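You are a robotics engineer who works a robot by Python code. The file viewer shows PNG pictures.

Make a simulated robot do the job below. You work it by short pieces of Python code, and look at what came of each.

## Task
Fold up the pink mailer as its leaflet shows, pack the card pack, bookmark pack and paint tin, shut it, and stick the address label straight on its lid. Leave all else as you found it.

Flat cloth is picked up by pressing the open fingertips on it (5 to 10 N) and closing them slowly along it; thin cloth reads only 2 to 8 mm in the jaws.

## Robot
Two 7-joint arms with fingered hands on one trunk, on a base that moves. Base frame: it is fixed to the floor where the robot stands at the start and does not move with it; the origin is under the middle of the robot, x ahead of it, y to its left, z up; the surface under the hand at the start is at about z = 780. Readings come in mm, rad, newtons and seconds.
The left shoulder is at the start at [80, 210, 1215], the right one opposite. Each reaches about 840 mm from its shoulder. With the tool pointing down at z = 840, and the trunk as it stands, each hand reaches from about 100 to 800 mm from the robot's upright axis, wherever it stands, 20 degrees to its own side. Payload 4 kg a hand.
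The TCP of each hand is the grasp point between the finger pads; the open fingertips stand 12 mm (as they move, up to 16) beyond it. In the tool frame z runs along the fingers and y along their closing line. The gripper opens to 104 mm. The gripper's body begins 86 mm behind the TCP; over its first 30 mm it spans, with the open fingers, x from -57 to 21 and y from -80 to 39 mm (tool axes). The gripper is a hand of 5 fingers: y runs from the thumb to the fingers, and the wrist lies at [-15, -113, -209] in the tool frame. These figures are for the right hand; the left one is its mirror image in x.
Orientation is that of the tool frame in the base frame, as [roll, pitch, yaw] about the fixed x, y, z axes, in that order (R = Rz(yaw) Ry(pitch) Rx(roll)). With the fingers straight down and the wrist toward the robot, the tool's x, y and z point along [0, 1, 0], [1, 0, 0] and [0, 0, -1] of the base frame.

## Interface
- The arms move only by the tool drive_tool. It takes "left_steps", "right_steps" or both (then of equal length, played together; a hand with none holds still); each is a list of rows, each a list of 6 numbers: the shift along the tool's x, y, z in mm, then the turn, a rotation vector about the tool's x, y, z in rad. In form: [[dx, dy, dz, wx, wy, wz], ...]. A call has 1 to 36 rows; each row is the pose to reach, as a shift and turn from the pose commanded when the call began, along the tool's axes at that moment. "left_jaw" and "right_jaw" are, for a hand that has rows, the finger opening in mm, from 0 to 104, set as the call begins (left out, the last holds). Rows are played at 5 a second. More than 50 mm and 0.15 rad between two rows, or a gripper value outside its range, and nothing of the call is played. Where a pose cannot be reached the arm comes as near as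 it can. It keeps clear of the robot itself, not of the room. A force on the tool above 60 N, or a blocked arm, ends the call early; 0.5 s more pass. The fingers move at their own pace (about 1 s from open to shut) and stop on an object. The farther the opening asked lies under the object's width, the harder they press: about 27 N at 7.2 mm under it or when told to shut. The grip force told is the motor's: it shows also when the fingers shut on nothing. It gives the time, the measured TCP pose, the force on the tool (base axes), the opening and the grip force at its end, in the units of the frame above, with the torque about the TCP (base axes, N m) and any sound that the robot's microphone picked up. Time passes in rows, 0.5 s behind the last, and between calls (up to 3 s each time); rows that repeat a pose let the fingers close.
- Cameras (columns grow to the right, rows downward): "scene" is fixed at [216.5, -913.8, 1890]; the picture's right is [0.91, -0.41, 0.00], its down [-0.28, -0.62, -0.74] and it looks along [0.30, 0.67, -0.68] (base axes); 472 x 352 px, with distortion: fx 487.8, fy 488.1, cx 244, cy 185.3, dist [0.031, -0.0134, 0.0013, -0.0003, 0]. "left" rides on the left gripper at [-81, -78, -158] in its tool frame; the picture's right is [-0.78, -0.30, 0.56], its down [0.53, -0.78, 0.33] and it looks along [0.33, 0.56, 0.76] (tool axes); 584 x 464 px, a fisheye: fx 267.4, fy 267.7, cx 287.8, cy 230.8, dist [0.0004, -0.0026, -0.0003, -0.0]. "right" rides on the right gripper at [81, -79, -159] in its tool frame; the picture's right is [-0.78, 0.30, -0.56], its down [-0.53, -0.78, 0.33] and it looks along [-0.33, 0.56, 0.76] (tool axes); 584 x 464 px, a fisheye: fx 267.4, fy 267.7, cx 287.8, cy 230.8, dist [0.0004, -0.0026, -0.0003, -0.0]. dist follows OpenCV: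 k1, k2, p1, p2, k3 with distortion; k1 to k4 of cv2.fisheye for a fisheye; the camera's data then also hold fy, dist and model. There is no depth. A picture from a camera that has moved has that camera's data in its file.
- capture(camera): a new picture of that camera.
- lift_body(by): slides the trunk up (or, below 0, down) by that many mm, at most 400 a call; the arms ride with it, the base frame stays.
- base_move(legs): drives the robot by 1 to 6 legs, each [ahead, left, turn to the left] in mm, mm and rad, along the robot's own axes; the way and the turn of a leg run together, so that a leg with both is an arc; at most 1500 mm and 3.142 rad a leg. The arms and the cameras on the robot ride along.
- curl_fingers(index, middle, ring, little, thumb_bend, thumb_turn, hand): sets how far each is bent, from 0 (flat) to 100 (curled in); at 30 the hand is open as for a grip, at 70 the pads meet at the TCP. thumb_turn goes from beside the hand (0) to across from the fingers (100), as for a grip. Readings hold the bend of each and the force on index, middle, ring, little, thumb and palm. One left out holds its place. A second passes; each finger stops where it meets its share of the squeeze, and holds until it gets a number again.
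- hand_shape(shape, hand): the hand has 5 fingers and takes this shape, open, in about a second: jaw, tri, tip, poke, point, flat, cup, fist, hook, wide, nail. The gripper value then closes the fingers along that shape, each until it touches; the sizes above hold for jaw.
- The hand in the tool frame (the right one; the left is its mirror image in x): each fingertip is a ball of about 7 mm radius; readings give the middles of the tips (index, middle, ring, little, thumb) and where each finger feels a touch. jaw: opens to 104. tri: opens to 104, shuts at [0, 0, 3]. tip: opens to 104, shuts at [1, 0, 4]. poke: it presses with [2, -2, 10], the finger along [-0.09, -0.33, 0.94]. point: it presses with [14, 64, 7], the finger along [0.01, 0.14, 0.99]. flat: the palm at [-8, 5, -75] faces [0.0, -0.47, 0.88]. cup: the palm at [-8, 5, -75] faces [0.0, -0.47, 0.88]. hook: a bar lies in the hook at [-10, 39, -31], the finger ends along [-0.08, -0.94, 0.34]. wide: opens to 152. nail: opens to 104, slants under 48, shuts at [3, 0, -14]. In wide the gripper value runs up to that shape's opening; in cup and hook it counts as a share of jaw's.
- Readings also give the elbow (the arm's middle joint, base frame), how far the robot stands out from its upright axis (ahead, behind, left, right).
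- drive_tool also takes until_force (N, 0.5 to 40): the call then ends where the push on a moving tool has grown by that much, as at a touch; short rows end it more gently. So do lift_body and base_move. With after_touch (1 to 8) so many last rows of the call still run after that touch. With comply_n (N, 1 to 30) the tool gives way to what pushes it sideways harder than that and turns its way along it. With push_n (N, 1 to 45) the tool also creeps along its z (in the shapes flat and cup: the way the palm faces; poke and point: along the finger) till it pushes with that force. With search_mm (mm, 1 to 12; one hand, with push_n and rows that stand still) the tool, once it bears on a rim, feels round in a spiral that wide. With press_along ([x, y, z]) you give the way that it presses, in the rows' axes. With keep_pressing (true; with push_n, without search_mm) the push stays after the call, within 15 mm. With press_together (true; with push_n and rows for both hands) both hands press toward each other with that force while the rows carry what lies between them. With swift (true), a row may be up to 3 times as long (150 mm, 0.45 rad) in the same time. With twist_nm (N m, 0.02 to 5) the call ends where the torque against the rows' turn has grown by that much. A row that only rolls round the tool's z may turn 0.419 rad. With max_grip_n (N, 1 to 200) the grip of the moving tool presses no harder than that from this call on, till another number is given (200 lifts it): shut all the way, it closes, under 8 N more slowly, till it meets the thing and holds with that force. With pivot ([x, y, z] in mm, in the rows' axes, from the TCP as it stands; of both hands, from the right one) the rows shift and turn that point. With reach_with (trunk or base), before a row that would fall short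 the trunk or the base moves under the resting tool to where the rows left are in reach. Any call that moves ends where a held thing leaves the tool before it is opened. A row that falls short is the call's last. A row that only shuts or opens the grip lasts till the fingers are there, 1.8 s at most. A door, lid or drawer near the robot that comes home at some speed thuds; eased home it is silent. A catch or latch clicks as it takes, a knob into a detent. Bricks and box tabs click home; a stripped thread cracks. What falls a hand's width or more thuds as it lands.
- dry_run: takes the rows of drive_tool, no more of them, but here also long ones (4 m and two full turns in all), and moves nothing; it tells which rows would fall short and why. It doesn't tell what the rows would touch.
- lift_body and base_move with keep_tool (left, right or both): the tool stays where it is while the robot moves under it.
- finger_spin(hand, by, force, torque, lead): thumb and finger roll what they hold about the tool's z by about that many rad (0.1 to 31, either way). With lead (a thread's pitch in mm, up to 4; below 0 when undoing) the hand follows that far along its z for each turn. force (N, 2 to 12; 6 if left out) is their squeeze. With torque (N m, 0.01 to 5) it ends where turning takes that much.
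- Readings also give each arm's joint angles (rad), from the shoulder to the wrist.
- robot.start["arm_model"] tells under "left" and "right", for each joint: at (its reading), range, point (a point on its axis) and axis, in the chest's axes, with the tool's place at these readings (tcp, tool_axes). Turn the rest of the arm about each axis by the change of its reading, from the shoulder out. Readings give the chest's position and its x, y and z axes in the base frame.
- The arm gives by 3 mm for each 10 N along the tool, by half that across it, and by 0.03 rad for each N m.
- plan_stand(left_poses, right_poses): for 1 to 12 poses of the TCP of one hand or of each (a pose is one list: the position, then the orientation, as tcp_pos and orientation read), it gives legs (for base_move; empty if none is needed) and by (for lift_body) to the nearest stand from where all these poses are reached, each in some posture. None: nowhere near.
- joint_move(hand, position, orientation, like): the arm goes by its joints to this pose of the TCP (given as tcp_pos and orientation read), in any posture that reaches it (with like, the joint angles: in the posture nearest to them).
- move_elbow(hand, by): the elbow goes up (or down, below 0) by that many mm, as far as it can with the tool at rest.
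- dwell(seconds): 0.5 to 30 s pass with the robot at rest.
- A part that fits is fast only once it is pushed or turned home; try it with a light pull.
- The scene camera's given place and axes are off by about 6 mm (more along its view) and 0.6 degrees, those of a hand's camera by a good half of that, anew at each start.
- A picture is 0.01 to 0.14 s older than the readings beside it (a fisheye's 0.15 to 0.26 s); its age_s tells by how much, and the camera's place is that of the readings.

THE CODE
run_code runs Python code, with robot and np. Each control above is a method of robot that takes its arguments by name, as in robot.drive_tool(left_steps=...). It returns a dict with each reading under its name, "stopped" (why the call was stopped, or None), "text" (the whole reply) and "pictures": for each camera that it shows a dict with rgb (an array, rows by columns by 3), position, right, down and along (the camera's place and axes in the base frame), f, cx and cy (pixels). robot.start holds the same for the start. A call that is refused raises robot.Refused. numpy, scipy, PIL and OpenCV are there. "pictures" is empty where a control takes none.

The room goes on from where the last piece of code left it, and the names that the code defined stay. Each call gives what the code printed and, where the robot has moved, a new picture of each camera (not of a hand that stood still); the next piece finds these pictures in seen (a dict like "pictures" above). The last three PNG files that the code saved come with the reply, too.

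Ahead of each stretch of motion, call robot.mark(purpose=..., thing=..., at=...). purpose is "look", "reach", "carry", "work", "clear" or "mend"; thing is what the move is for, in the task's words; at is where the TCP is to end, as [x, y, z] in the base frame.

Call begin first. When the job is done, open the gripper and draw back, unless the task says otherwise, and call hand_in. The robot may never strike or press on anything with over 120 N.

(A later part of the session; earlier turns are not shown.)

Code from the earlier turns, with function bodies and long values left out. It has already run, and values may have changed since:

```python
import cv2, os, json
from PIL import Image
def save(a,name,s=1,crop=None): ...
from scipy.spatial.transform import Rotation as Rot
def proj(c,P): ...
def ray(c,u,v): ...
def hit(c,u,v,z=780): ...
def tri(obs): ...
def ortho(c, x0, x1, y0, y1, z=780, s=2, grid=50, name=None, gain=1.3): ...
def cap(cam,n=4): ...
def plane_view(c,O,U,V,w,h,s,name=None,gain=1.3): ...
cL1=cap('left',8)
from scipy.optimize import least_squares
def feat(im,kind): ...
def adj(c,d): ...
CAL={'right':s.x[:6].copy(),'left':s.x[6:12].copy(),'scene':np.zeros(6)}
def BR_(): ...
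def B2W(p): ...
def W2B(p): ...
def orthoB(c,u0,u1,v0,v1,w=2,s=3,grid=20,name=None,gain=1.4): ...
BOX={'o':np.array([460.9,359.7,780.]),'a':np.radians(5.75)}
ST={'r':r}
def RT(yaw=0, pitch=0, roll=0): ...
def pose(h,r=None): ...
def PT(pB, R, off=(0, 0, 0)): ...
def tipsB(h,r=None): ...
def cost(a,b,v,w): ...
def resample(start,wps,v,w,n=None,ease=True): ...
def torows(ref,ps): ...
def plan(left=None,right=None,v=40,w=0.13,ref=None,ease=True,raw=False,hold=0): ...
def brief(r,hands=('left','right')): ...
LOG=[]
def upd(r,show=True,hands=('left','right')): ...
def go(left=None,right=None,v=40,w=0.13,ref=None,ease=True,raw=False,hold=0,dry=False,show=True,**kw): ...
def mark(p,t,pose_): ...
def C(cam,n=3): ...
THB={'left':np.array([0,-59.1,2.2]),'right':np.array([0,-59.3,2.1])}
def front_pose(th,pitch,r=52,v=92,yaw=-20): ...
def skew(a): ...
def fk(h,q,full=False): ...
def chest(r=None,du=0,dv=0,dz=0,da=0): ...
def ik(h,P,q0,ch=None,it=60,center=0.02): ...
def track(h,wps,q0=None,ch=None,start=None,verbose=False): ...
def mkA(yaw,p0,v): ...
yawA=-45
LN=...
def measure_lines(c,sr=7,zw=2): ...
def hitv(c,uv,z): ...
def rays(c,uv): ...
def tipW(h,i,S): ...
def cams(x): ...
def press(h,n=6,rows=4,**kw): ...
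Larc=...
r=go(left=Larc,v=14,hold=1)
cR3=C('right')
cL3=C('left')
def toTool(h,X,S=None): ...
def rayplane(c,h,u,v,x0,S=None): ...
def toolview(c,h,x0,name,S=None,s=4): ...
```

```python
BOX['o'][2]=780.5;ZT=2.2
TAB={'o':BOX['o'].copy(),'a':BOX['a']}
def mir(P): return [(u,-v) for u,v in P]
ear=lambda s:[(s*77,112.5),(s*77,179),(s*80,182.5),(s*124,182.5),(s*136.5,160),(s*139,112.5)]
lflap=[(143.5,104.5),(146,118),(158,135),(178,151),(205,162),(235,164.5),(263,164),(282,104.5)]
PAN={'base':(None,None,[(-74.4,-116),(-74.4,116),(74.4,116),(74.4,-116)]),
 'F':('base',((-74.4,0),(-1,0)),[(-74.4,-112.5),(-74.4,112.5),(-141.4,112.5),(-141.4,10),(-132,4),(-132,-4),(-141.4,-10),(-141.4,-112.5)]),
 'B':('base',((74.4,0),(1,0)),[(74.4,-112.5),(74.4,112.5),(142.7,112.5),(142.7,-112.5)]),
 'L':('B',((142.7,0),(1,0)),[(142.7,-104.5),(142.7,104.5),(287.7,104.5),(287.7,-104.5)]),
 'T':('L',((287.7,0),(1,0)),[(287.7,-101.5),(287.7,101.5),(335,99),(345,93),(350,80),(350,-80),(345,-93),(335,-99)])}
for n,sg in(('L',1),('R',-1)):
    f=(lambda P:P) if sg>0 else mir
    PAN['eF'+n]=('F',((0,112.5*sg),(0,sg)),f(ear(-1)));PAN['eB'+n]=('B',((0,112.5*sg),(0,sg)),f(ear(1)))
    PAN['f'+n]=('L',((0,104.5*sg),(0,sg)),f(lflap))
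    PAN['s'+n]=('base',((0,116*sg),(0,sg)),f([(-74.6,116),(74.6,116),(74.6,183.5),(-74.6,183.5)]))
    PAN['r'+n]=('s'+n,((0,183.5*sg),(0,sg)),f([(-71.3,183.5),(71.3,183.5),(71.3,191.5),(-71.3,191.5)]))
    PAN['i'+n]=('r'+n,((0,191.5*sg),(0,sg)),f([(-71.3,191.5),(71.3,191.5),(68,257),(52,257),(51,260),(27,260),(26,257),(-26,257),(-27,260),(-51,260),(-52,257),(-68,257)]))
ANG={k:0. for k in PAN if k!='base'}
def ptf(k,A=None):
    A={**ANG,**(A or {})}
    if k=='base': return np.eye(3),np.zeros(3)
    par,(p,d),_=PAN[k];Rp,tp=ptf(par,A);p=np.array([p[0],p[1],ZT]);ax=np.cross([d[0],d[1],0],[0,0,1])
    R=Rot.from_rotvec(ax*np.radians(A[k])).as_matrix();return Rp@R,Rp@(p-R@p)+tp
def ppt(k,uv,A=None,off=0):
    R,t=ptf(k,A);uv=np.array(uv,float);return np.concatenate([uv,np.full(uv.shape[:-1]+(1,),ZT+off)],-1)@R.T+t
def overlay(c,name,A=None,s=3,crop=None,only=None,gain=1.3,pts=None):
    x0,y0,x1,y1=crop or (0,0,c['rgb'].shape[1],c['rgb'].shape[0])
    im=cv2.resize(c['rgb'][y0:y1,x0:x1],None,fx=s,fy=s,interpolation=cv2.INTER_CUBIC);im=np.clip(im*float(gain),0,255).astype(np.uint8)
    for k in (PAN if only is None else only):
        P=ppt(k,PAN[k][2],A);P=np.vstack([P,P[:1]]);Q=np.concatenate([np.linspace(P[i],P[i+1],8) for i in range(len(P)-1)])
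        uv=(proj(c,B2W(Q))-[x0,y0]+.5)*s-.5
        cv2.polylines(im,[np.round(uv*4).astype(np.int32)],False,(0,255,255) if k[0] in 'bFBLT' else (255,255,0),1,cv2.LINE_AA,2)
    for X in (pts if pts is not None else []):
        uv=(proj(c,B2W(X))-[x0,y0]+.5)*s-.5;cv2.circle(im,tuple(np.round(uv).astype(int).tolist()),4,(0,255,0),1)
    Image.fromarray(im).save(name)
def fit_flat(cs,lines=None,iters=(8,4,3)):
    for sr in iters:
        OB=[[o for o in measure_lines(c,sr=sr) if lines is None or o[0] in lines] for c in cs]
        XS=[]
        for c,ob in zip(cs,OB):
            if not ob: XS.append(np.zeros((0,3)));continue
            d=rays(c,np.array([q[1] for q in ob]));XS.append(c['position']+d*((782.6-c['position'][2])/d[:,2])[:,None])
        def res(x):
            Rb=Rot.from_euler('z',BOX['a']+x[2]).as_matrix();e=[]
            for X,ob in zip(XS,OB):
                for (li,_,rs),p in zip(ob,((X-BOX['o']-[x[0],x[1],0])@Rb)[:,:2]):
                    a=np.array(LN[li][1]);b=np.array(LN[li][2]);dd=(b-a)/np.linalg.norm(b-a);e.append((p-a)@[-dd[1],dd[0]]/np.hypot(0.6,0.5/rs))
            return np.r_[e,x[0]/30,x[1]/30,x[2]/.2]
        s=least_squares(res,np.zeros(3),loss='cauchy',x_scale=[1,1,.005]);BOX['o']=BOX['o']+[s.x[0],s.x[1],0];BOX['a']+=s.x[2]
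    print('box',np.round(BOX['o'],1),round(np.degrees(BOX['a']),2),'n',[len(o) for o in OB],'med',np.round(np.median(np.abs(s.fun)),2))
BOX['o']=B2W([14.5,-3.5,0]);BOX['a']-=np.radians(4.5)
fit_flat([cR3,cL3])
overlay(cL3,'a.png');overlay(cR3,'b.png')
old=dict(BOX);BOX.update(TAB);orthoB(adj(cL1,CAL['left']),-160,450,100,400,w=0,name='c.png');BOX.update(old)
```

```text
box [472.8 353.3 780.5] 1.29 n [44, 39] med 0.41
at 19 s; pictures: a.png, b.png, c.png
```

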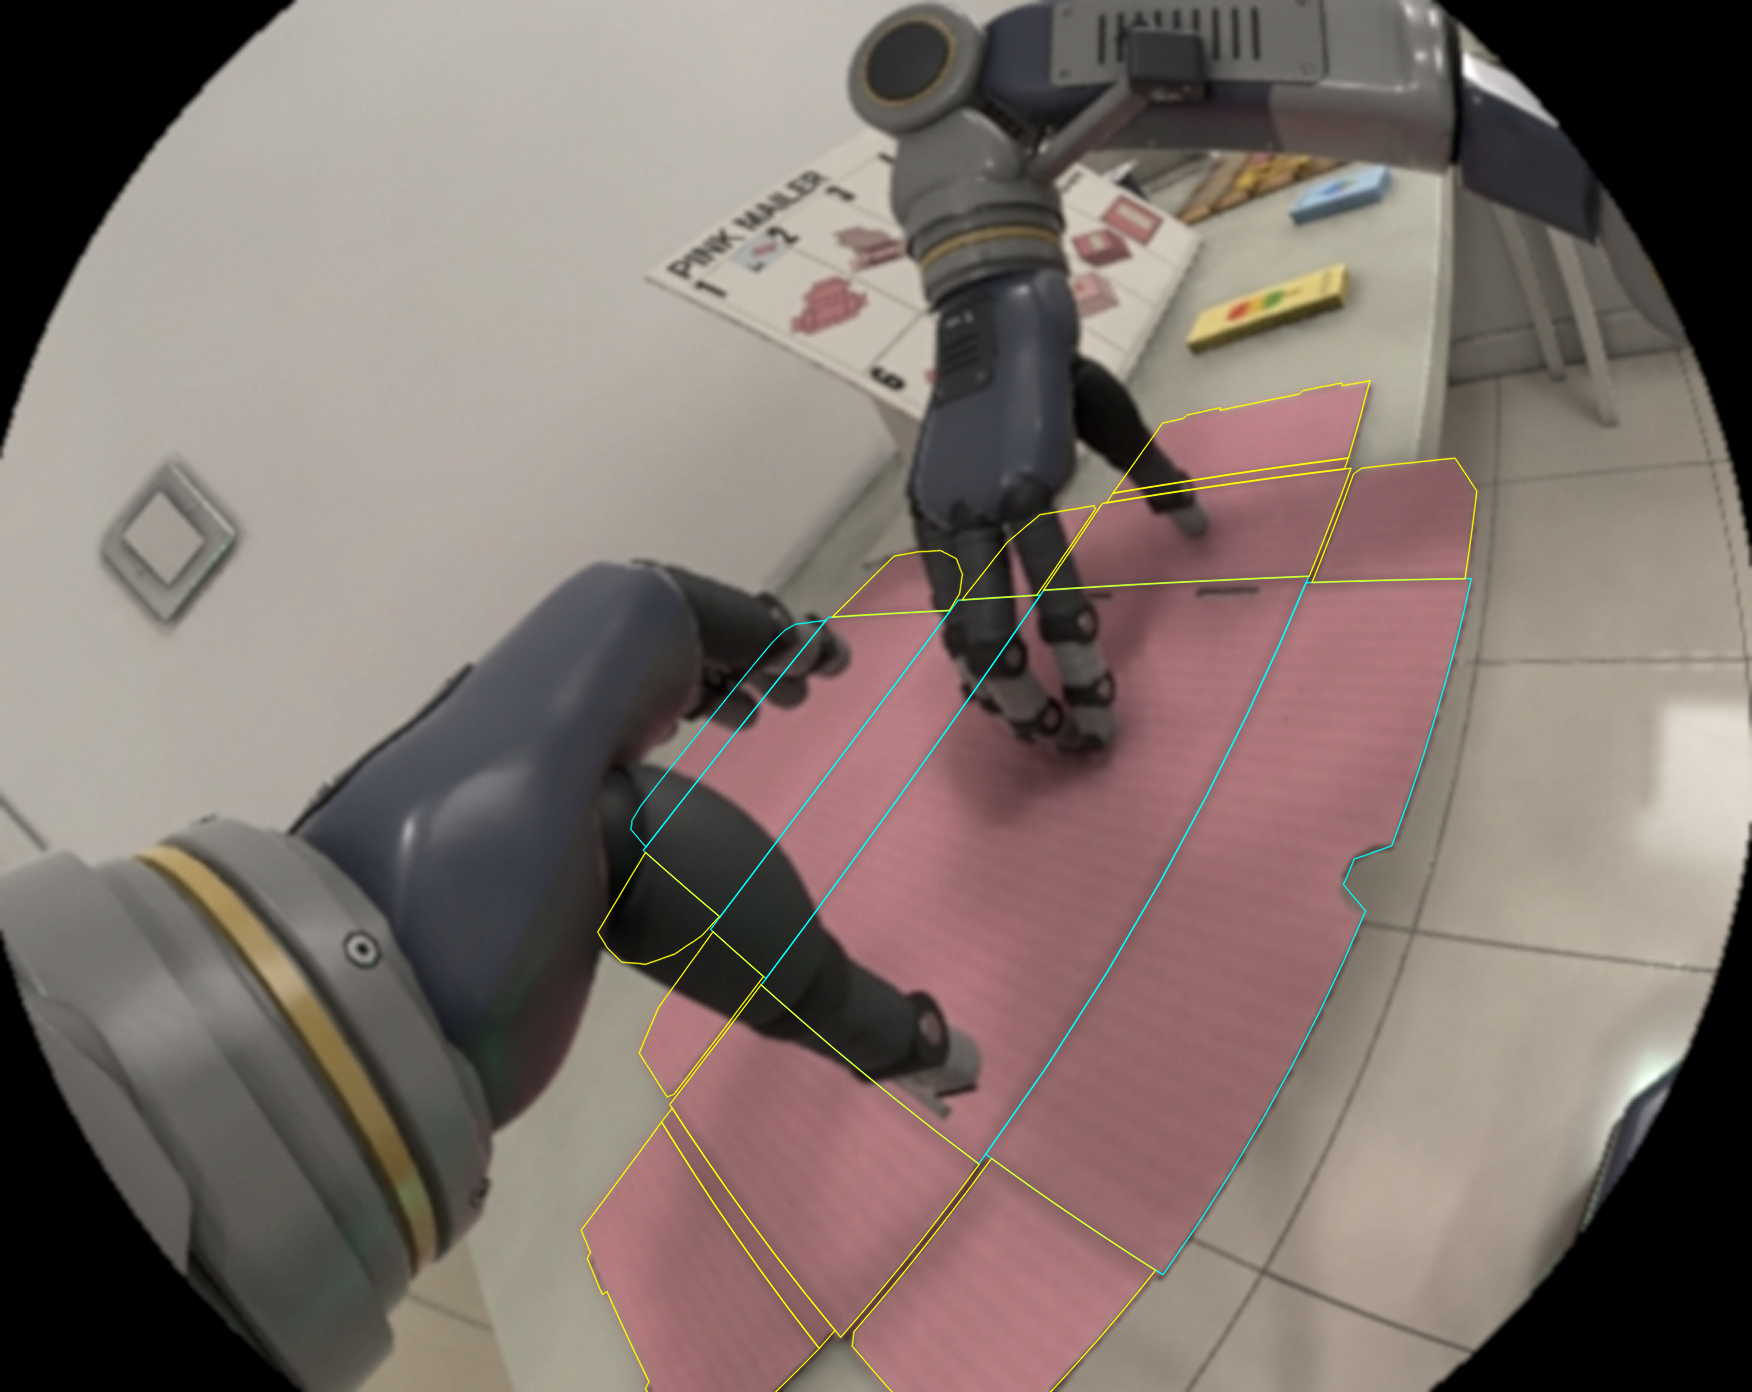

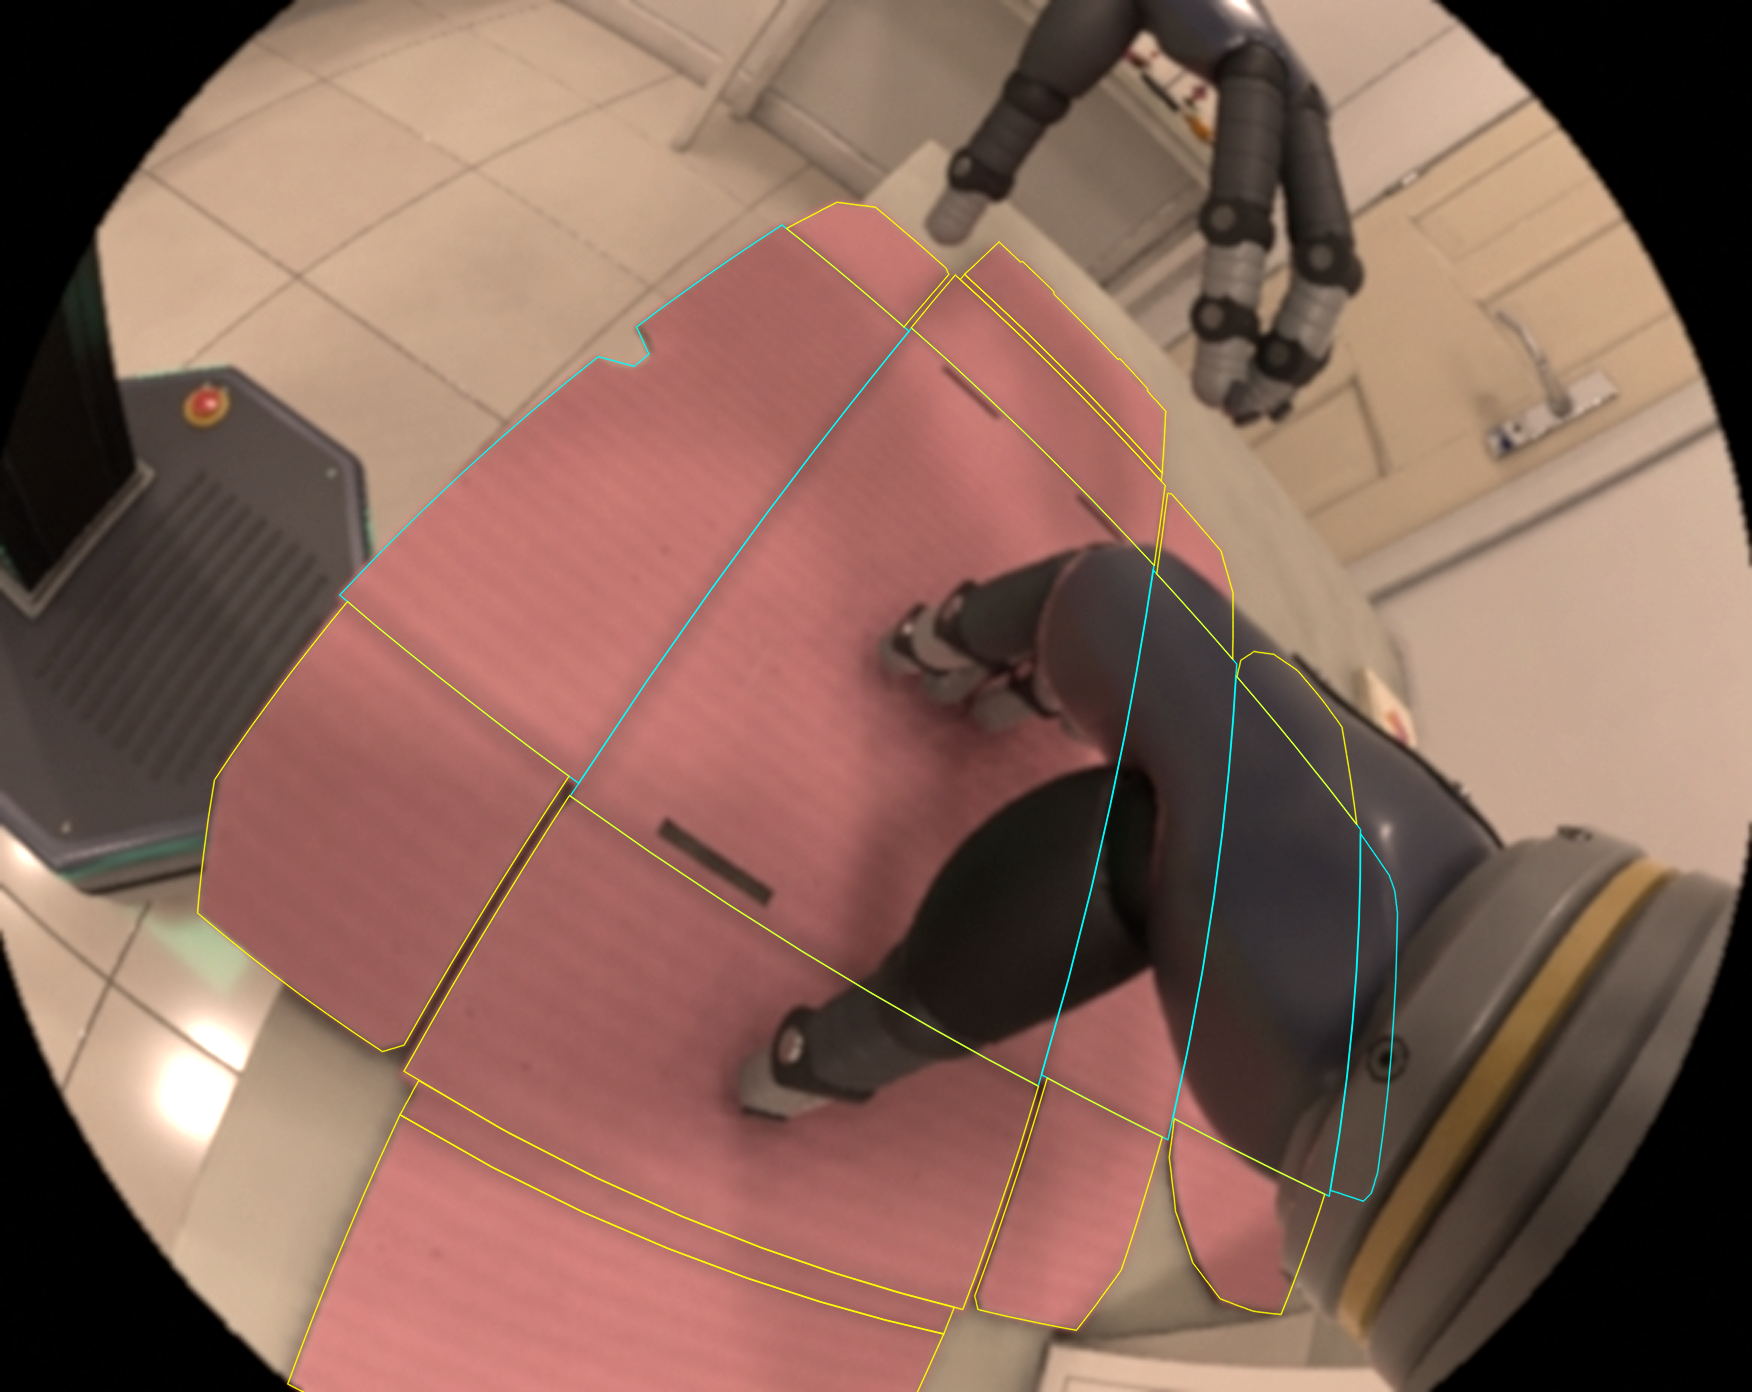

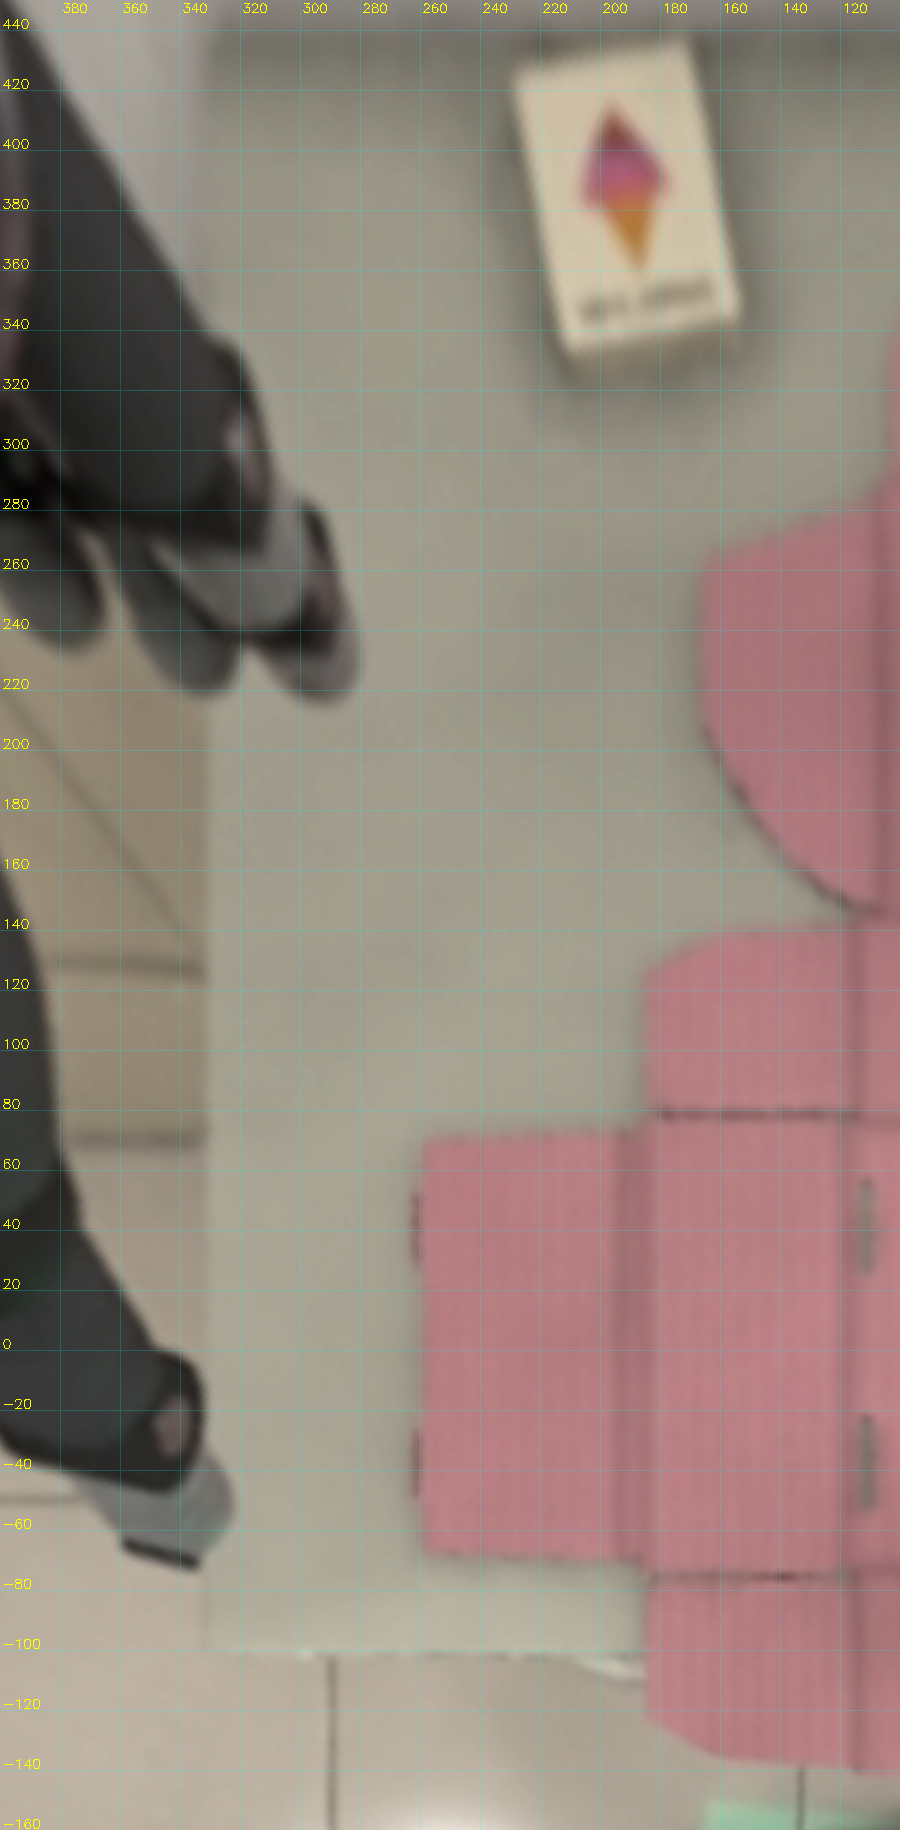

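```python
def W2T(p): return (np.asarray(p,float)-TAB['o'])@Rot.from_euler('z',TAB['a']).as_matrix()
def T2W(p): return np.asarray(p,float)@Rot.from_euler('z',TAB['a']).as_matrix().T+TAB['o']
print(W2T(BOX['o']))
p0,Rr0=pose('right')
robot.mark(purpose='carry',thing='pink mailer (slide to the table corner)',at=np.round(T2W(W2T(p0)+[-68,255,0])).tolist())
upd(robot.drive_tool(right_steps=[[0,0,0,-0.012,0,0]]*4,push_n=8,keep_pressing=True),hands=('right',))
r=upd(robot.base_move(legs=[[-68,50,0]]),hands=('right',))
p1,Rr1=pose('right');BOX['o'][:2]+=(p1-p0)[:2]
c=C('right');c2=C('left');fit_flat([c,c2]);print(W2T(BOX['o']),W2B(p1),r['robot x, y, heading'])
overlay(c2,'a.png',s=2)
```

```text
[13.76897267 -5.09761436  0.        ]
t 20.3 stopped: None {}
  right tcpB [-13.7, -87.3, 12.4] F(B) [0.8, 0.5, 7.2] ff [0.0, 7.1, 0.0, 0.1, 0.9, 0.0] gap 98.5 grip 0.0
     tips [[-24.2, -29.8, 10.8], [-7.1, -28.0, 9.8], [9.8, -26.2, 13.5], [25.1, -27.6, 32.3], [-9.2, -147.4, 10.1]] elbowB [-249.0, -242.0, 69.0] q [0.08, 0.56, -0.12, 1.47, 0.78, -1.88, -1.24]
   ['right_touch: [-, [-8.8, 61.9, 11.4], -, -, [-0.4, -60.1, 7.8]]', "right joints allow a turn about the tool's z of: [4.712, -2.269]"]
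t 21.9 stopped: None {}
  right tcpB [-84.5, -45.6, 11.8] F(B) [-2.4, -1.5, 7.7] ff [0.1, 6.6, 0.0, 0.1, 1.2, 0.1] gap 104.3 grip 0.2
     tips [[-95.3, 11.8, 10.2], [-80.8, 15.6, 9.4], [-61.4, 15.7, 12.9], [-46.1, 14.4, 31.7], [-79.9, -105.0, 8.1]] elbowB [-318.0, -199.0, 70.0] q [0.08, 0.56, -0.12, 1.47, 0.78, -1.89, -1.25]
   ['right_touch: [-, [-10.2, 62.9, 11.7], -, -, [-0.3, -59.1, 8.6]]']
box [401.1 390.1 780.5] 2.28 n [4, 0] med 0.2
[-53.88824924  38.83399877   0.        ] [-15.02040057 -83.81003102  11.8       ] [-88.5, 350.6, 0.105]
at 22 s; pictures: scene, right, left, a.png
```

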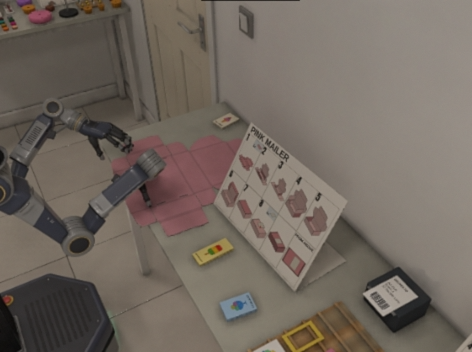

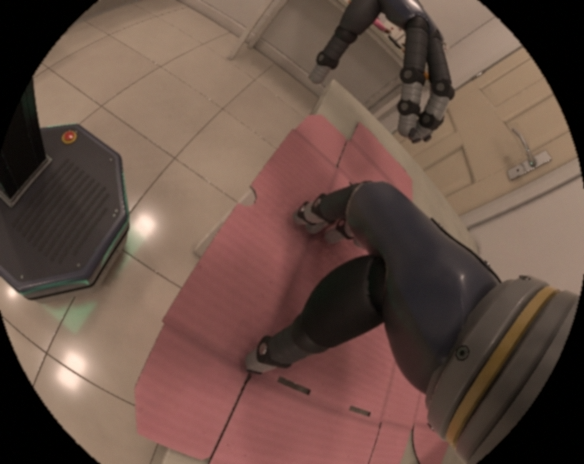

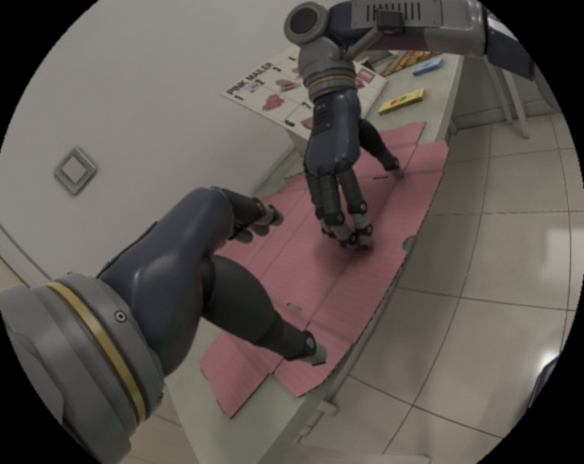

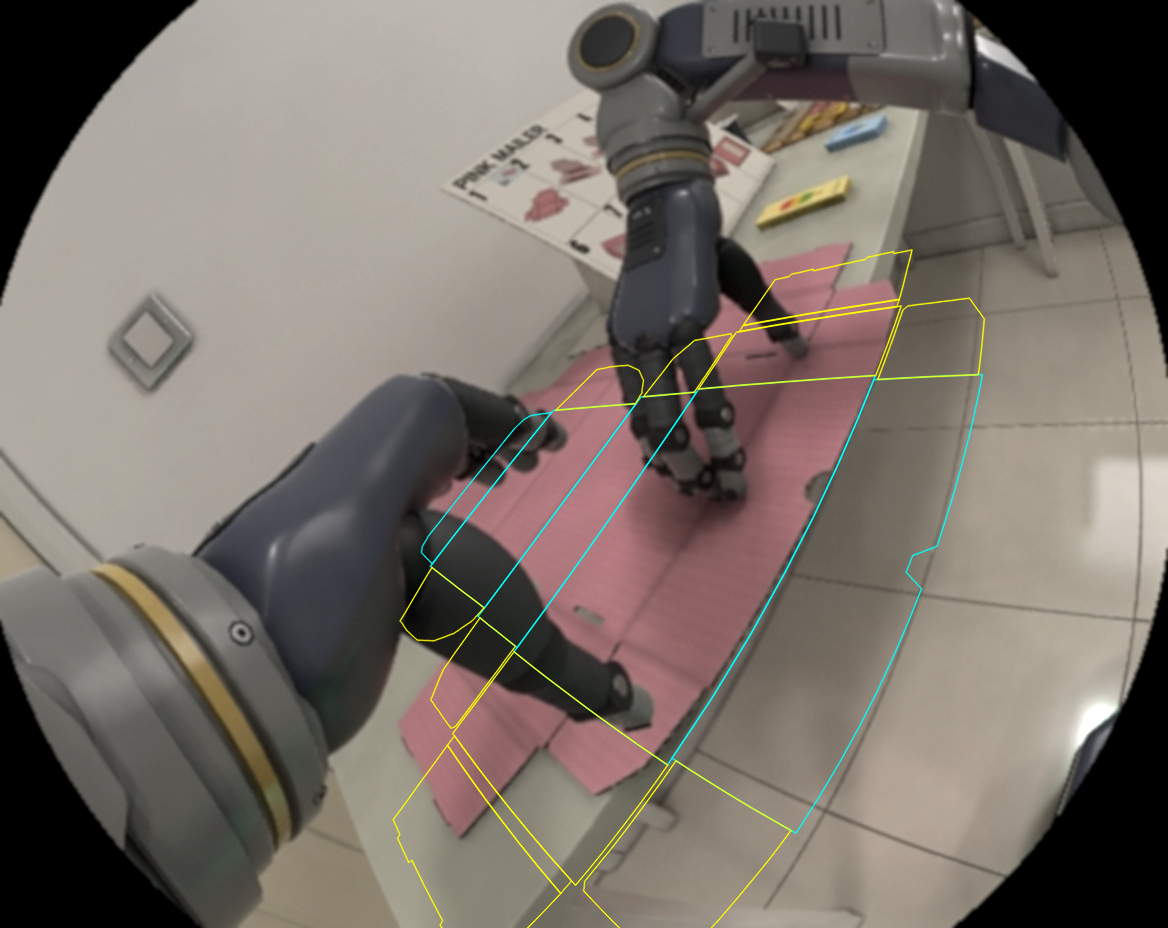

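```python
BOX['o']=np.array([472.8,353.3,780.5]);BOX['a']=np.radians(1.29)
fit_flat([c,c2],iters=(10,6,4,3));print(W2T(BOX['o']));overlay(c2,'a.png',s=2)
print('table edge in box frame',[np.round(W2B(T2W([-102,v,0])),1) for v in(-150,-90,0,100)])
print('chest',W2B(chest()[0]));brief(ST['r'])
FLAT={'right':np.array([-10,106,-28.]),'left':np.array([10,106,-28.])}
def arcF(h,off,th,yaw,pitch,v,r=49,d=10):
    t=np.radians(th);c=np.array([-74.4,2])+r*np.array([-np.cos(t),np.sin(t)])+d*np.array([-np.sin(t),-np.cos(t)])
    return PT([c[0],v,c[1]],RT(yaw,pitch),off)
for yaw in(15,30,45):
  for pitch in(0,-12):
    Rp=[PT([-100,-50,55],RT(88)),PT([-175,-105,20],RT(yaw,pitch),FLAT['right']),PT([-150,-85,-25],RT(yaw,pitch),FLAT['right'])]+[arcF('right',FLAT['right'],th,yaw,pitch,-80) for th in range(-15,106,20)]
    print(yaw,pitch,track('right',Rp));
print(track('left',[PT([30,85,25],RT(-45,-1))]))
```

```text
box [471.7 353.2 780.5] 1.31 n [35, 32] med 0.69
[12.59897787 -5.04718406  0.        ]
table edge in box frame [array([-102.9, -153.5,    0. ]), array([-107.6,  -93.7,    0. ]), array([-114.6,   -4. ,    0. ]), array([-122.5,   95.7,    0. ])]
chest [-556.94951403    6.6030776   335.2       ]
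t 21.9 stopped: None {}
  left tcpB [-120.6, 105.1, 84.9] F(B) [0.1, -0.6, -0.6] ff [0.0, 0.0, 0.0, 0.0, 0.1, 0.0] gap 99.0 grip 0.1
     tips [[-84.7, 66.1, 109.2], [-72.0, 77.5, 108.0], [-62.0, 91.4, 111.4], [-60.5, 110.0, 128.3], [-159.7, 138.7, 56.0]] elbowB [-471.0, 103.0, 59.0] q [1.83, -0.4, -1.61, 2.11, 0.56, -1.53, -0.98]
  right tcpB [-83.3, -45.5, 11.8] F(B) [-2.4, -1.5, 7.7] ff [0.1, 6.6, 0.0, 0.1, 1.2, 0.1] gap 104.3 grip 0.2
     tips [[-94.2, 11.9, 10.2], [-79.6, 15.7, 9.4], [-60.2, 15.8, 12.9], [-45.0, 14.5, 31.7], [-78.8, -105.0, 8.1]] elbowB [-317.0, -199.0, 70.0] q [0.08, 0.56, -0.12, 1.47, 0.78, -1.89, -1.25]
   ['right_touch: [-, [-10.2, 62.9, 11.7], -, -, [-0.3, -59.1, 8.6]]']
15 0 (np.float64(0.0), np.float64(0.09), array([ 0.59879355, -0.08890739, -0.78862534,  2.27620196, -0.05516567,
       -1.56808244, -0.03416671]))
15 -12 (np.float64(0.0), np.float64(0.08), array([ 0.75321409,  0.43200098, -1.11335347,  2.18806177,  0.30888901,
       -1.92290337,  0.39931466]))
30 0 (np.float64(0.0), np.float64(0.1), array([ 0.56757638, -0.00898514, -0.50460109,  2.22984809,  0.29188171,
       -1.63855459, -0.40070102]))
30 -12 (np.float64(0.0), np.float64(0.08), array([ 0.76284336,  0.37239142, -0.89621199,  2.15209947,  0.43101845,
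       -1.91408649, -0.03835249]))
45 0 (np.float64(0.0), np.float64(0.11), array([ 0.59470977,  0.13249546, -0.36958727,  2.0994699 ,  0.55748181,
       -1.75891324, -0.68565646]))
45 -12 (np.float64(0.0), np.float64(0.01), array([ 0.89617966,  0.48718375, -0.92766611,  2.05103711,  0.68165325,
       -1.87651776, -0.293705  ]))
(np.float64(328.8), np.float64(0.0), array([ 1.8675    , -1.15192   , -1.66109964,  1.38926104, -0.56368264,
       -1.46546473, -1.41160424]))
at 22 s; pictures: a.png
```

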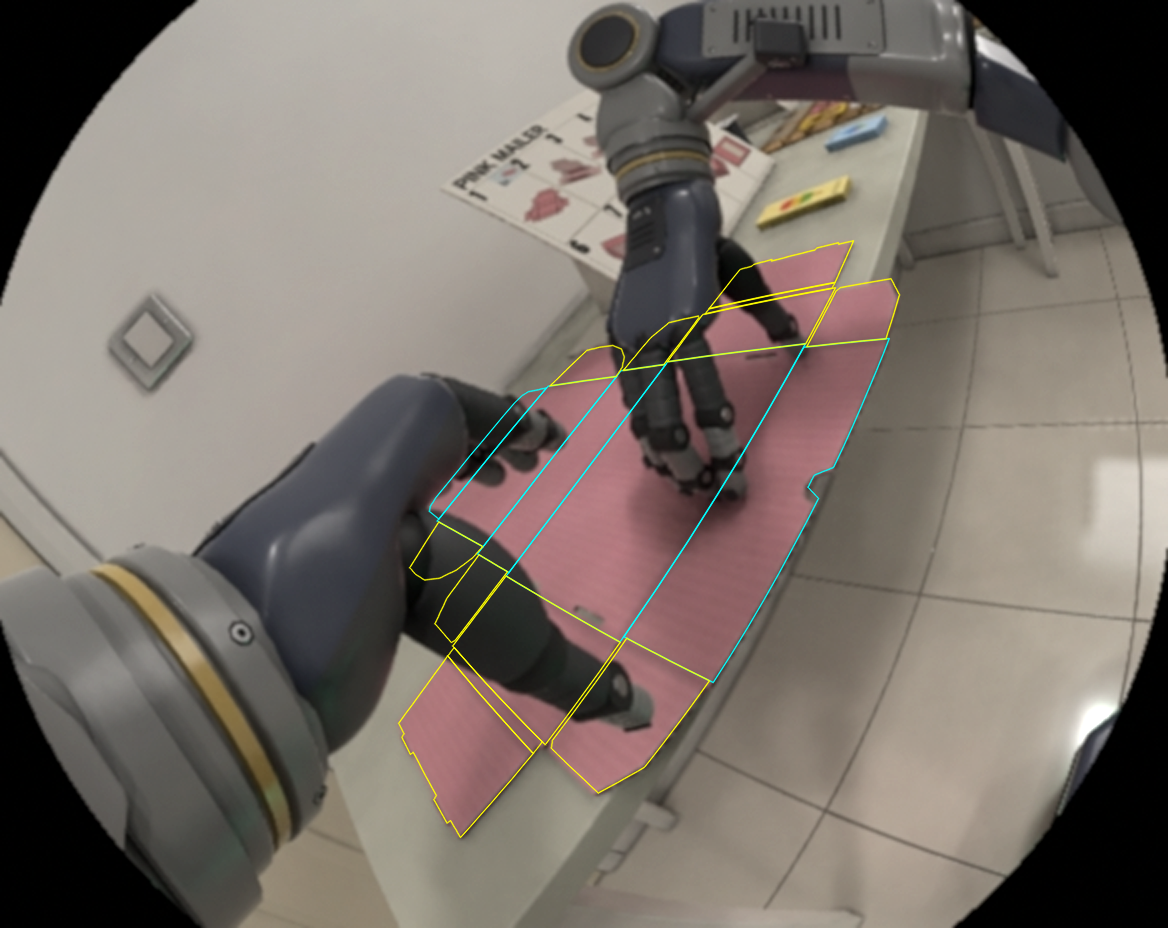

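```python
def handpts(h,shape='jaw',S=None):
    sg=1 if h=='right' else -1
    tips=np.array((S or ST['r'])[h+'_fingertips'])
    body=np.array([[13,30,-78],[-9,34,-77],[-30,30,-76],[-48,22,-76],[0,-36,-92],[-15,-62,-140],[-15,-113,-209],[88,-85,-172]],float)*[sg,1,1]
    return np.vstack([tips,body])
def jpath(h,q0,q1,n=10):
    ch=chest()
    for s in np.linspace(0,1,n+1):
        q=np.array(q0)*(1-s)+np.array(q1)*s;p,R,pts,_=fk(h,q,True);X=W2B((p+handpts(h)@R.T)@ch[1].T+ch[0]);E=W2B(pts@ch[1].T+ch[0])
        print(round(s,1),'tcp',np.round(W2B(ch[1]@p+ch[0])),'min',np.round(X.min(0)),'max',np.round(X.max(0)),'elb',np.round(E[3]))
Lh=PT([30,85,70],RT(-45,-1))
go(left=[Lh],dry=True)
qL=ST['r']['left_joint angles']
for seed in([0.2,0.7,0,1.4,-0.5,-1.8,0.6],[0.5,0.7,-0.7,1.4,0,-1.7,0.6]):
    q,*o=ik('left',Lh,seed);print(np.round(q,2),o[:3],np.round(o[3][3]));jpath('left',qL,q)
```

```text
5 rows: left hand would fall short: row 1, 2, 3, 4, 5 (row 1: joint 1 at its end (1 is at the shoulder); short by 16.0 mm and 0.052 rad; another posture of the arm reaches the last pose; with reach_with the robot looks for a place from which the rows are in reach)
left fingertips at the last pose, as now bent (base frame): [[537.0, 394.0, 845.0], [550.0, 406.0, 844.0], [562.0, 417.0, 848.0], [571.0, 430.0, 867.0], [457.0, 479.0, 849.0]]
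[ 0.05  0.87 -0.4   1.24  0.62 -1.48 -0.43] [np.float64(2.49399488080602e-13), 1.9404985876920767e-16, np.float64(0.5316313514938911)] [-282.  256.  128.]
0.0 tcp [-123.  102.   86.] min [-298.   63.   57.] max [-63. 241. 220.] elb [-477.  105.   59.]
0.1 tcp [-151.   99.   21.] min [-301.   57.    1.] max [-84. 237. 185.] elb [-503.  136.   47.]
0.2 tcp [-174.  112.  -30.] min [-300.   67.  -41.] max [-103.  241.  156.] elb [-517.  173.   40.]
0.3 tcp [-186.  136.  -68.] min [-293.   91.  -73.] max [-114.  250.  135.] elb [-517.  212.   36.]
0.4 tcp [-182.  165.  -89.] min [-277.  120. -101.] max [-109.  261.  126.] elb [-505.  249.   37.]
0.5 tcp [-163.  191.  -95.] min [-251.  146. -110.] max [-89. 270. 128.] elb [-480.  280.   42.]
0.6 tcp [-129.  207.  -86.] min [-218.  163. -103.] max [-56. 272. 141.] elb [-445.  301.   51.]
0.7 tcp [-86. 206. -63.] min [-181.  163.  -79.] max [-13. 264. 165.] elb [-404.  310.   64.]
0.8 tcp [-41. 185. -28.] min [-144.  142.  -42.] max [ 32. 245. 197.] elb [-360.  306.   82.]
0.9 tcp [  0. 144.  17.] min [-112.  101.    7.] max [ 72. 214. 237.] elb [-318.  287.  103.]
1.0 tcp [30. 85. 70.] min [-90.  40.  65.] max [101. 173. 281.] elb [-282.  256.  128.]
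[ 0.29  1.02 -0.89  1.24  0.94 -1.3  -0.25] [np.float64(1.1718571004216928e-13), 1.820054808061023e-16, np.float64(0.7055768509585005)] [-270.  325.  168.]
0.0 tcp [-123.  102.   86.] min [-298.   63.   57.] max [-63. 241. 220.] elb [-477.  105.   59.]
0.1 tcp [-147.   91.   29.] min [-300.   49.    8.] max [-81. 234. 188.] elb [-502.  141.   46.]
0.2 tcp [-169.   95.  -18.] min [-299.   49.  -32.] max [-99. 234. 159.] elb [-515.  183.   38.]
0.3 tcp [-181.  110.  -55.] min [-292.   63.  -62.] max [-109.  239.  138.] elb [-515.  227.   36.]
0.4 tcp [-180.  132.  -79.] min [-277.   84.  -86.] max [-108.  247.  126.] elb [-503.  269.   39.]
0.5 tcp [-165.  154.  -89.] min [-255.  107. -101.] max [-92. 255. 125.] elb [-478.  306.   48.]
0.6 tcp [-136.  170.  -85.] min [-224.  124. -100.] max [-63. 258. 135.] elb [-443.  334.   63.]
0.7 tcp [-97. 175. -67.] min [-188.  129.  -82.] max [-24. 253. 156.] elb [-402.  351.   82.]
0.8 tcp [-52. 163. -34.] min [-151.  118.  -48.] max [ 21. 237. 188.] elb [-357.  356.  107.]
0.9 tcp [ -7. 133.  12.] min [-116.   88.    2.] max [ 65. 210. 230.] elb [-312.  347.  135.]
1.0 tcp [30. 85. 70.] min [-90.  40.  65.] max [101. 173. 281.] elb [-270.  325.  168.]
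at 22 s; pictures: scene
```

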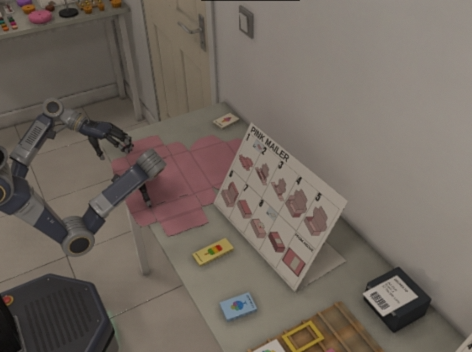

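```python
robot.mark(purpose='mend',thing='left elbow posture for the pink mailer',at=np.round(pose('left')[0]).tolist())
upd(robot.move_elbow(hand='left',by=-25),hands=('left',))
go(left=[PT([30,85,25],RT(-45,-1))],dry=True);
```

```text
t 22.9 stopped: None {}
  left tcpB [-120.2, 105.4, 85.0] F(B) [0.3, 0.3, 0.6] ff [0.0, 0.1, 0.0, 0.1, 0.0, 0.0] gap 99.0 grip 0.0
     tips [[-84.2, 66.5, 109.2], [-71.4, 78.0, 108.1], [-61.5, 91.9, 111.4], [-60.0, 110.5, 128.3], [-159.5, 138.9, 56.2]] elbowB [-481.0, 135.0, 49.0] q [1.86, -0.3, -1.69, 2.11, 0.61, -1.48, -0.89]
   ['right_touch: [-, -, -, -, [0.5, -60.1, 8.6]]']
6 rows: left hand would fall short: row 1, 2, 3, 4, 5, 6 (row 1: joint 1 at its end (1 is at the shoulder); short by 11.0 mm and 0.035 rad; another posture of the arm reaches the last pose; with reach_with the robot looks for a place from which the rows are in reach)
left fingertips at the last pose, as now bent (base frame): [[537.0, 393.0, 801.0], [549.0, 405.0, 800.0], [562.0, 416.0, 804.0], [570.0, 429.0, 823.0], [456.0, 478.0, 804.0]]
at 23 s; pictures: scene, right
```

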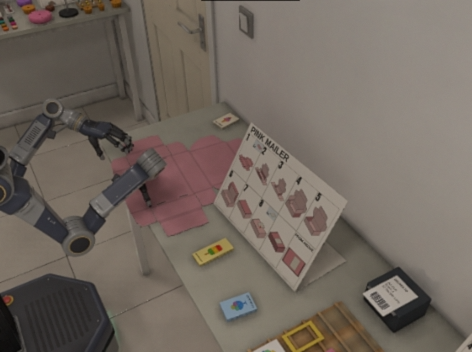

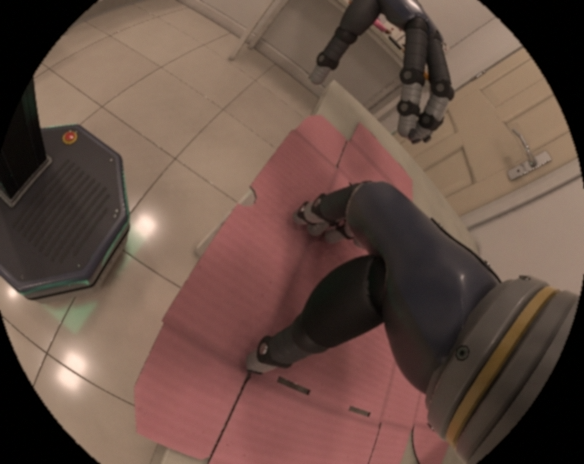

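```python
def jmin(h,q0,q1,n=12):
    ch=chest();mn=1e9;mt=1e9
    for s in np.linspace(0,1,n+1):
        q=np.array(q0)*(1-s)+np.array(q1)*s;p,R=fk(h,q);X=W2B((p+handpts(h)@R.T)@ch[1].T+ch[0]);mn=min(mn,X[:,2].min());mt=min(mt,W2B(ch[1]@p+ch[0])[2])
    return round(mn),round(mt)
qL=ST['r']['left_joint angles'];out=[]
for u in(-60,-20,20):
  for hh in(90,140,190):
    for seed in([0.3,0.9,-0.7,1.4,0.8,-1.4,-0.3],[0.8,0.9,-1.3,1.6,1,-1.2,0],[1.1,0.9,-1.7,1.6,1,-1.,0],[1.2,1.2,-1.7,1.6,1,-1.,0]):
        q,ep,er,mg,pts=ik('left',PT([u,110,hh],RT(-45,5)),seed,center=0.003)
        if ep<1: print(u,hh,np.round(q,2),jmin('left',qL,q),np.round(pts[3]),round(mg,2))
```

```text
-60 90 [ 0.47  0.72 -0.79  1.74  0.82 -1.49 -0.24] (-28, -24) [-343.  333.  100.] 0.52
-60 90 [ 0.71  1.02 -1.24  1.74  1.07 -1.21 -0.03] (-25, -18) [-332.  415.  171.] 0.8
-60 90 [ 0.75  1.14 -1.36  1.74  1.15 -1.1   0.03] (-25, -17) [-327.  435.  204.] 0.83
-60 90 [ 0.76  1.22 -1.44  1.74  1.2  -1.02  0.06] (-26, -17) [-324.  445.  228.] 0.83
-60 140 [ 0.45  0.87 -0.76  1.75  0.91 -1.57 -0.14] (-23, -18) [-313.  346.  130.] 0.44
-60 140 [ 0.68  1.14 -1.16  1.75  1.16 -1.29  0.03] (-19, -11) [-312.  420.  202.] 0.72
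-60 140 [ 0.72  1.24 -1.27  1.75  1.24 -1.18  0.07] (-19, -10) [-312.  438.  232.] 0.81
-60 140 [ 0.74  1.33 -1.34  1.75  1.3  -1.1   0.1 ] (-19, -9) [-312.  448.  257.] 0.81
-60 190 [ 0.44  1.03 -0.73  1.73  1.01 -1.63 -0.06] (-21, -16) [-285.  357.  166.] 0.37
-60 190 [ 0.64  1.26 -1.07  1.73  1.26 -1.36  0.07] (-16, -10) [-294.  422.  235.] 0.65
-60 190 [ 0.69  1.36 -1.17  1.73  1.34 -1.26  0.1 ] (-16, -8) [-298.  438.  263.] 0.75
-60 190 [ 0.72  1.43 -1.24  1.73  1.4  -1.18  0.12] (-15, -7) [-302.  447.  286.] 0.73
-20 90 [ 0.4   0.81 -0.75  1.57  0.85 -1.43 -0.29] (-49, -44) [-319.  331.  116.] 0.58
-20 90 [ 0.62  1.07 -1.19  1.57  1.11 -1.17 -0.11] (-44, -39) [-310.  404.  183.] 0.84
-20 90 [ 0.66  1.17 -1.32  1.57  1.2  -1.07 -0.06] (-45, -39) [-306.  421.  212.] 0.94
-20 90 [ 0.67  1.24 -1.39  1.57  1.26 -1.   -0.03] (-45, -39) [-303.  430.  233.] 0.93
-20 140 [ 0.39  0.94 -0.73  1.58  0.92 -1.51 -0.21] (-43, -37) [-294.  340.  144.] 0.5
-20 140 [ 0.59  1.18 -1.12  1.58  1.19 -1.25 -0.06] (-37, -31) [-293.  407.  211.] 0.76
-20 140 [ 0.63  1.27 -1.24  1.58  1.27 -1.16 -0.02] (-37, -31) [-293.  423.  238.] 0.85
-20 140 [ 0.66  1.34 -1.32  1.58  1.34 -1.09 -0.  ] (-37, -30) [-293.  432.  260.] 0.83
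-20 190 [ 0.37  1.07 -0.7   1.56  0.99 -1.58 -0.14] (-42, -35) [-271.  346.  178.] 0.42
-20 190 [ 0.57  1.29 -1.06  1.56  1.27 -1.33 -0.02] (-34, -30) [-278.  408.  242.] 0.68
-20 190 [ 0.61  1.37 -1.16  1.56  1.35 -1.24  0.01] (-34, -28) [-281.  422.  267.] 0.77
-20 190 [ 0.64  1.44 -1.24  1.56  1.42 -1.17  0.02] (-33, -27) [-284.  431.  289.] 0.72
20 90 [ 0.33  0.9  -0.71  1.39  0.88 -1.37 -0.35] (-73, -65) [-295.  325.  135.] 0.64
20 90 [ 0.53  1.12 -1.15  1.39  1.16 -1.13 -0.2 ] (-67, -62) [-288.  389.  195.] 0.87
20 90 [ 0.56  1.2  -1.28  1.39  1.26 -1.05 -0.16] (-67, -62) [-285.  404.  221.] 0.96
20 90 [ 0.58  1.26 -1.36  1.39  1.32 -0.99 -0.14] (-67, -62) [-283.  412.  239.] 0.9
20 140 [ 0.32  1.01 -0.69  1.4   0.93 -1.45 -0.28] (-67, -57) [-275.  331.  161.] 0.56
20 140 [ 0.51  1.22 -1.09  1.4   1.22 -1.22 -0.15] (-61, -54) [-274.  391.  221.] 0.79
20 140 [ 0.55  1.3  -1.21  1.4   1.31 -1.13 -0.12] (-60, -54) [-274.  406.  246.] 0.87
20 140 [ 0.57  1.36 -1.29  1.4   1.38 -1.07 -0.11] (-60, -54) [-274.  413.  265.] 0.81
20 190 [ 0.31  1.13 -0.67  1.38  0.99 -1.52 -0.23] (-65, -55) [-255.  335.  193.] 0.48
20 190 [ 0.49  1.32 -1.04  1.38  1.28 -1.3  -0.12] (-58, -51) [-261.  391.  251.] 0.71
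20 190 [ 0.52  1.39 -1.14  1.38  1.37 -1.22 -0.1 ] (-57, -50) [-264.  404.  273.] 0.77
20 190 [ 0.55  1.45 -1.22  1.38  1.44 -1.16 -0.09] (-56, -49) [-266.  412.  292.] 0.71
at 23 s; pictures: none, as the robot has not moved
```

```python
for u,hh,pt in((-120,110,25),(-100,110,20),(-80,120,15)):
    for seed in([0.6,0.2,-0.7,2.1,0.8,-1.3,-0.6],[0.9,0.3,-1.1,2.1,0.8,-1.2,-0.4],[1.1,0.5,-1.4,2.1,0.8,-1.1,-0.2],[0.3,0.1,-0.3,2.1,0.8,-1.4,-0.8]):
        q,ep,er,mg,pts=ik('left',PT([u,105,hh],RT(-45,pt)),seed,center=0.0)
        if ep<1: print(u,hh,np.round(q,2).tolist(),jmin('left',qL,q),np.round(pts[3]),round(mg,2))
```

```text
-120 110 [0.63, 0.26, -0.66, 2.09, 0.84, -1.37, -0.52] (19, 41) [-457.  272.   40.] 0.47
-120 110 [0.94, 0.37, -1.05, 2.09, 0.9, -1.26, -0.42] (26, 49) [-458.  317.   51.] 0.47
-120 110 [1.12, 0.57, -1.33, 2.09, 0.97, -1.09, -0.28] (29, 53) [-456.  377.   79.] 0.47
-120 110 [0.3, 0.22, -0.29, 2.09, 0.8, -1.44, -0.58] (12, 32) [-455.  245.   37.] 0.47
-100 110 [0.57, 0.41, -0.68, 2.01, 0.81, -1.4, -0.41] (6, 23) [-418.  297.   53.] 0.56
-100 110 [0.82, 0.55, -1.02, 2.01, 0.9, -1.27, -0.29] (11, 30) [-417.  349.   73.] 0.56
-100 110 [0.94, 0.69, -1.21, 2.01, 0.96, -1.15, -0.19] (13, 33) [-414.  389.   98.] 0.56
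-100 110 [0.26, 0.35, -0.31, 2.01, 0.74, -1.5, -0.5] (-1, 15) [-417.  257.   46.] 0.51
-80 120 [0.5, 0.59, -0.68, 1.91, 0.82, -1.46, -0.3] (-6, 6) [-374.  316.   75.] 0.55
-80 120 [0.7, 0.72, -0.98, 1.91, 0.93, -1.32, -0.18] (-2, 12) [-373.  368.  101.] 0.65
-80 120 [0.79, 0.83, -1.13, 1.91, 1.0, -1.21, -0.1] (-1, 14) [-370.  400.  126.] 0.65
-80 120 [0.22, 0.51, -0.33, 1.91, 0.71, -1.58, -0.41] (-12, -1) [-375.  267.   62.] 0.43
at 23 s; pictures: none, as the robot has not moved
```

```python
def jmove(h,P,like=None):
    kw={} if like is None else {'like':np.round(like,3).tolist()}
    return upd(robot.joint_move(hand=h,position=np.round(P[0],1).tolist(),orientation=np.round(Rot.from_matrix(P[1]).as_euler('xyz'),4).tolist(),**kw),hands=(h,))
P=PT([-125,110,135],RT(-45,22));q,ep,er,mg,pts=ik('left',P,[1.2,0.8,-1.45,2.09,1.0,-1.05,-0.2],center=0);print(np.round(q,2),jmin('left',qL,q),np.round(pts[3]))
mark('mend','left elbow posture for the pink mailer',P)
jmove('left',P,q)
Lh=[PT([10,90,70],RT(-45,2)),PT([30,85,22],RT(-45,-1))]
Rp=[PT([-100,-55,50],RT(88)),PT([-172,-105,15],RT(35,0),FLAT['right'])]
go(left=Lh,right=Rp,dry=True);
```

```text
[ 1.08  0.82 -1.34  2.12  1.04 -1.07 -0.07] (28, 51) [-426.  429.  127.]
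t 26.6 stopped: None {}
  left tcpB [-124.2, 109.8, 135.7] F(B) [-0.3, 0.8, 0.2] ff [0.0, 0.0, 0.1, 0.0, 0.0, 0.0] gap 99.0 grip 0.2
     tips [[-89.8, 67.0, 155.0], [-76.3, 77.5, 153.6], [-65.1, 90.4, 157.0], [-61.0, 107.8, 174.8], [-162.6, 147.9, 111.8]] elbowB [-422.0, 459.0, 162.0] q [1.11, 0.97, -1.45, 2.13, 1.06, -0.94, 0.03]
   ['right_touch: [-, [-8.3, 62.1, 11.6], -, -, [1.8, -59.3, 8.7]]']
10 rows: every row is in reach
left fingertips at the last pose, as now bent (base frame): [[537.0, 395.0, 799.0], [550.0, 406.0, 798.0], [562.0, 418.0, 802.0], [570.0, 430.0, 821.0], [457.0, 480.0, 801.0]]
right fingertips at the last pose, as now bent (base frame): [[255.0, 228.0, 762.0], [266.0, 215.0, 762.0], [276.0, 202.0, 765.0], [283.0, 188.0, 784.0], [166.0, 157.0, 763.0]]
at 27 s; pictures: scene, left
```

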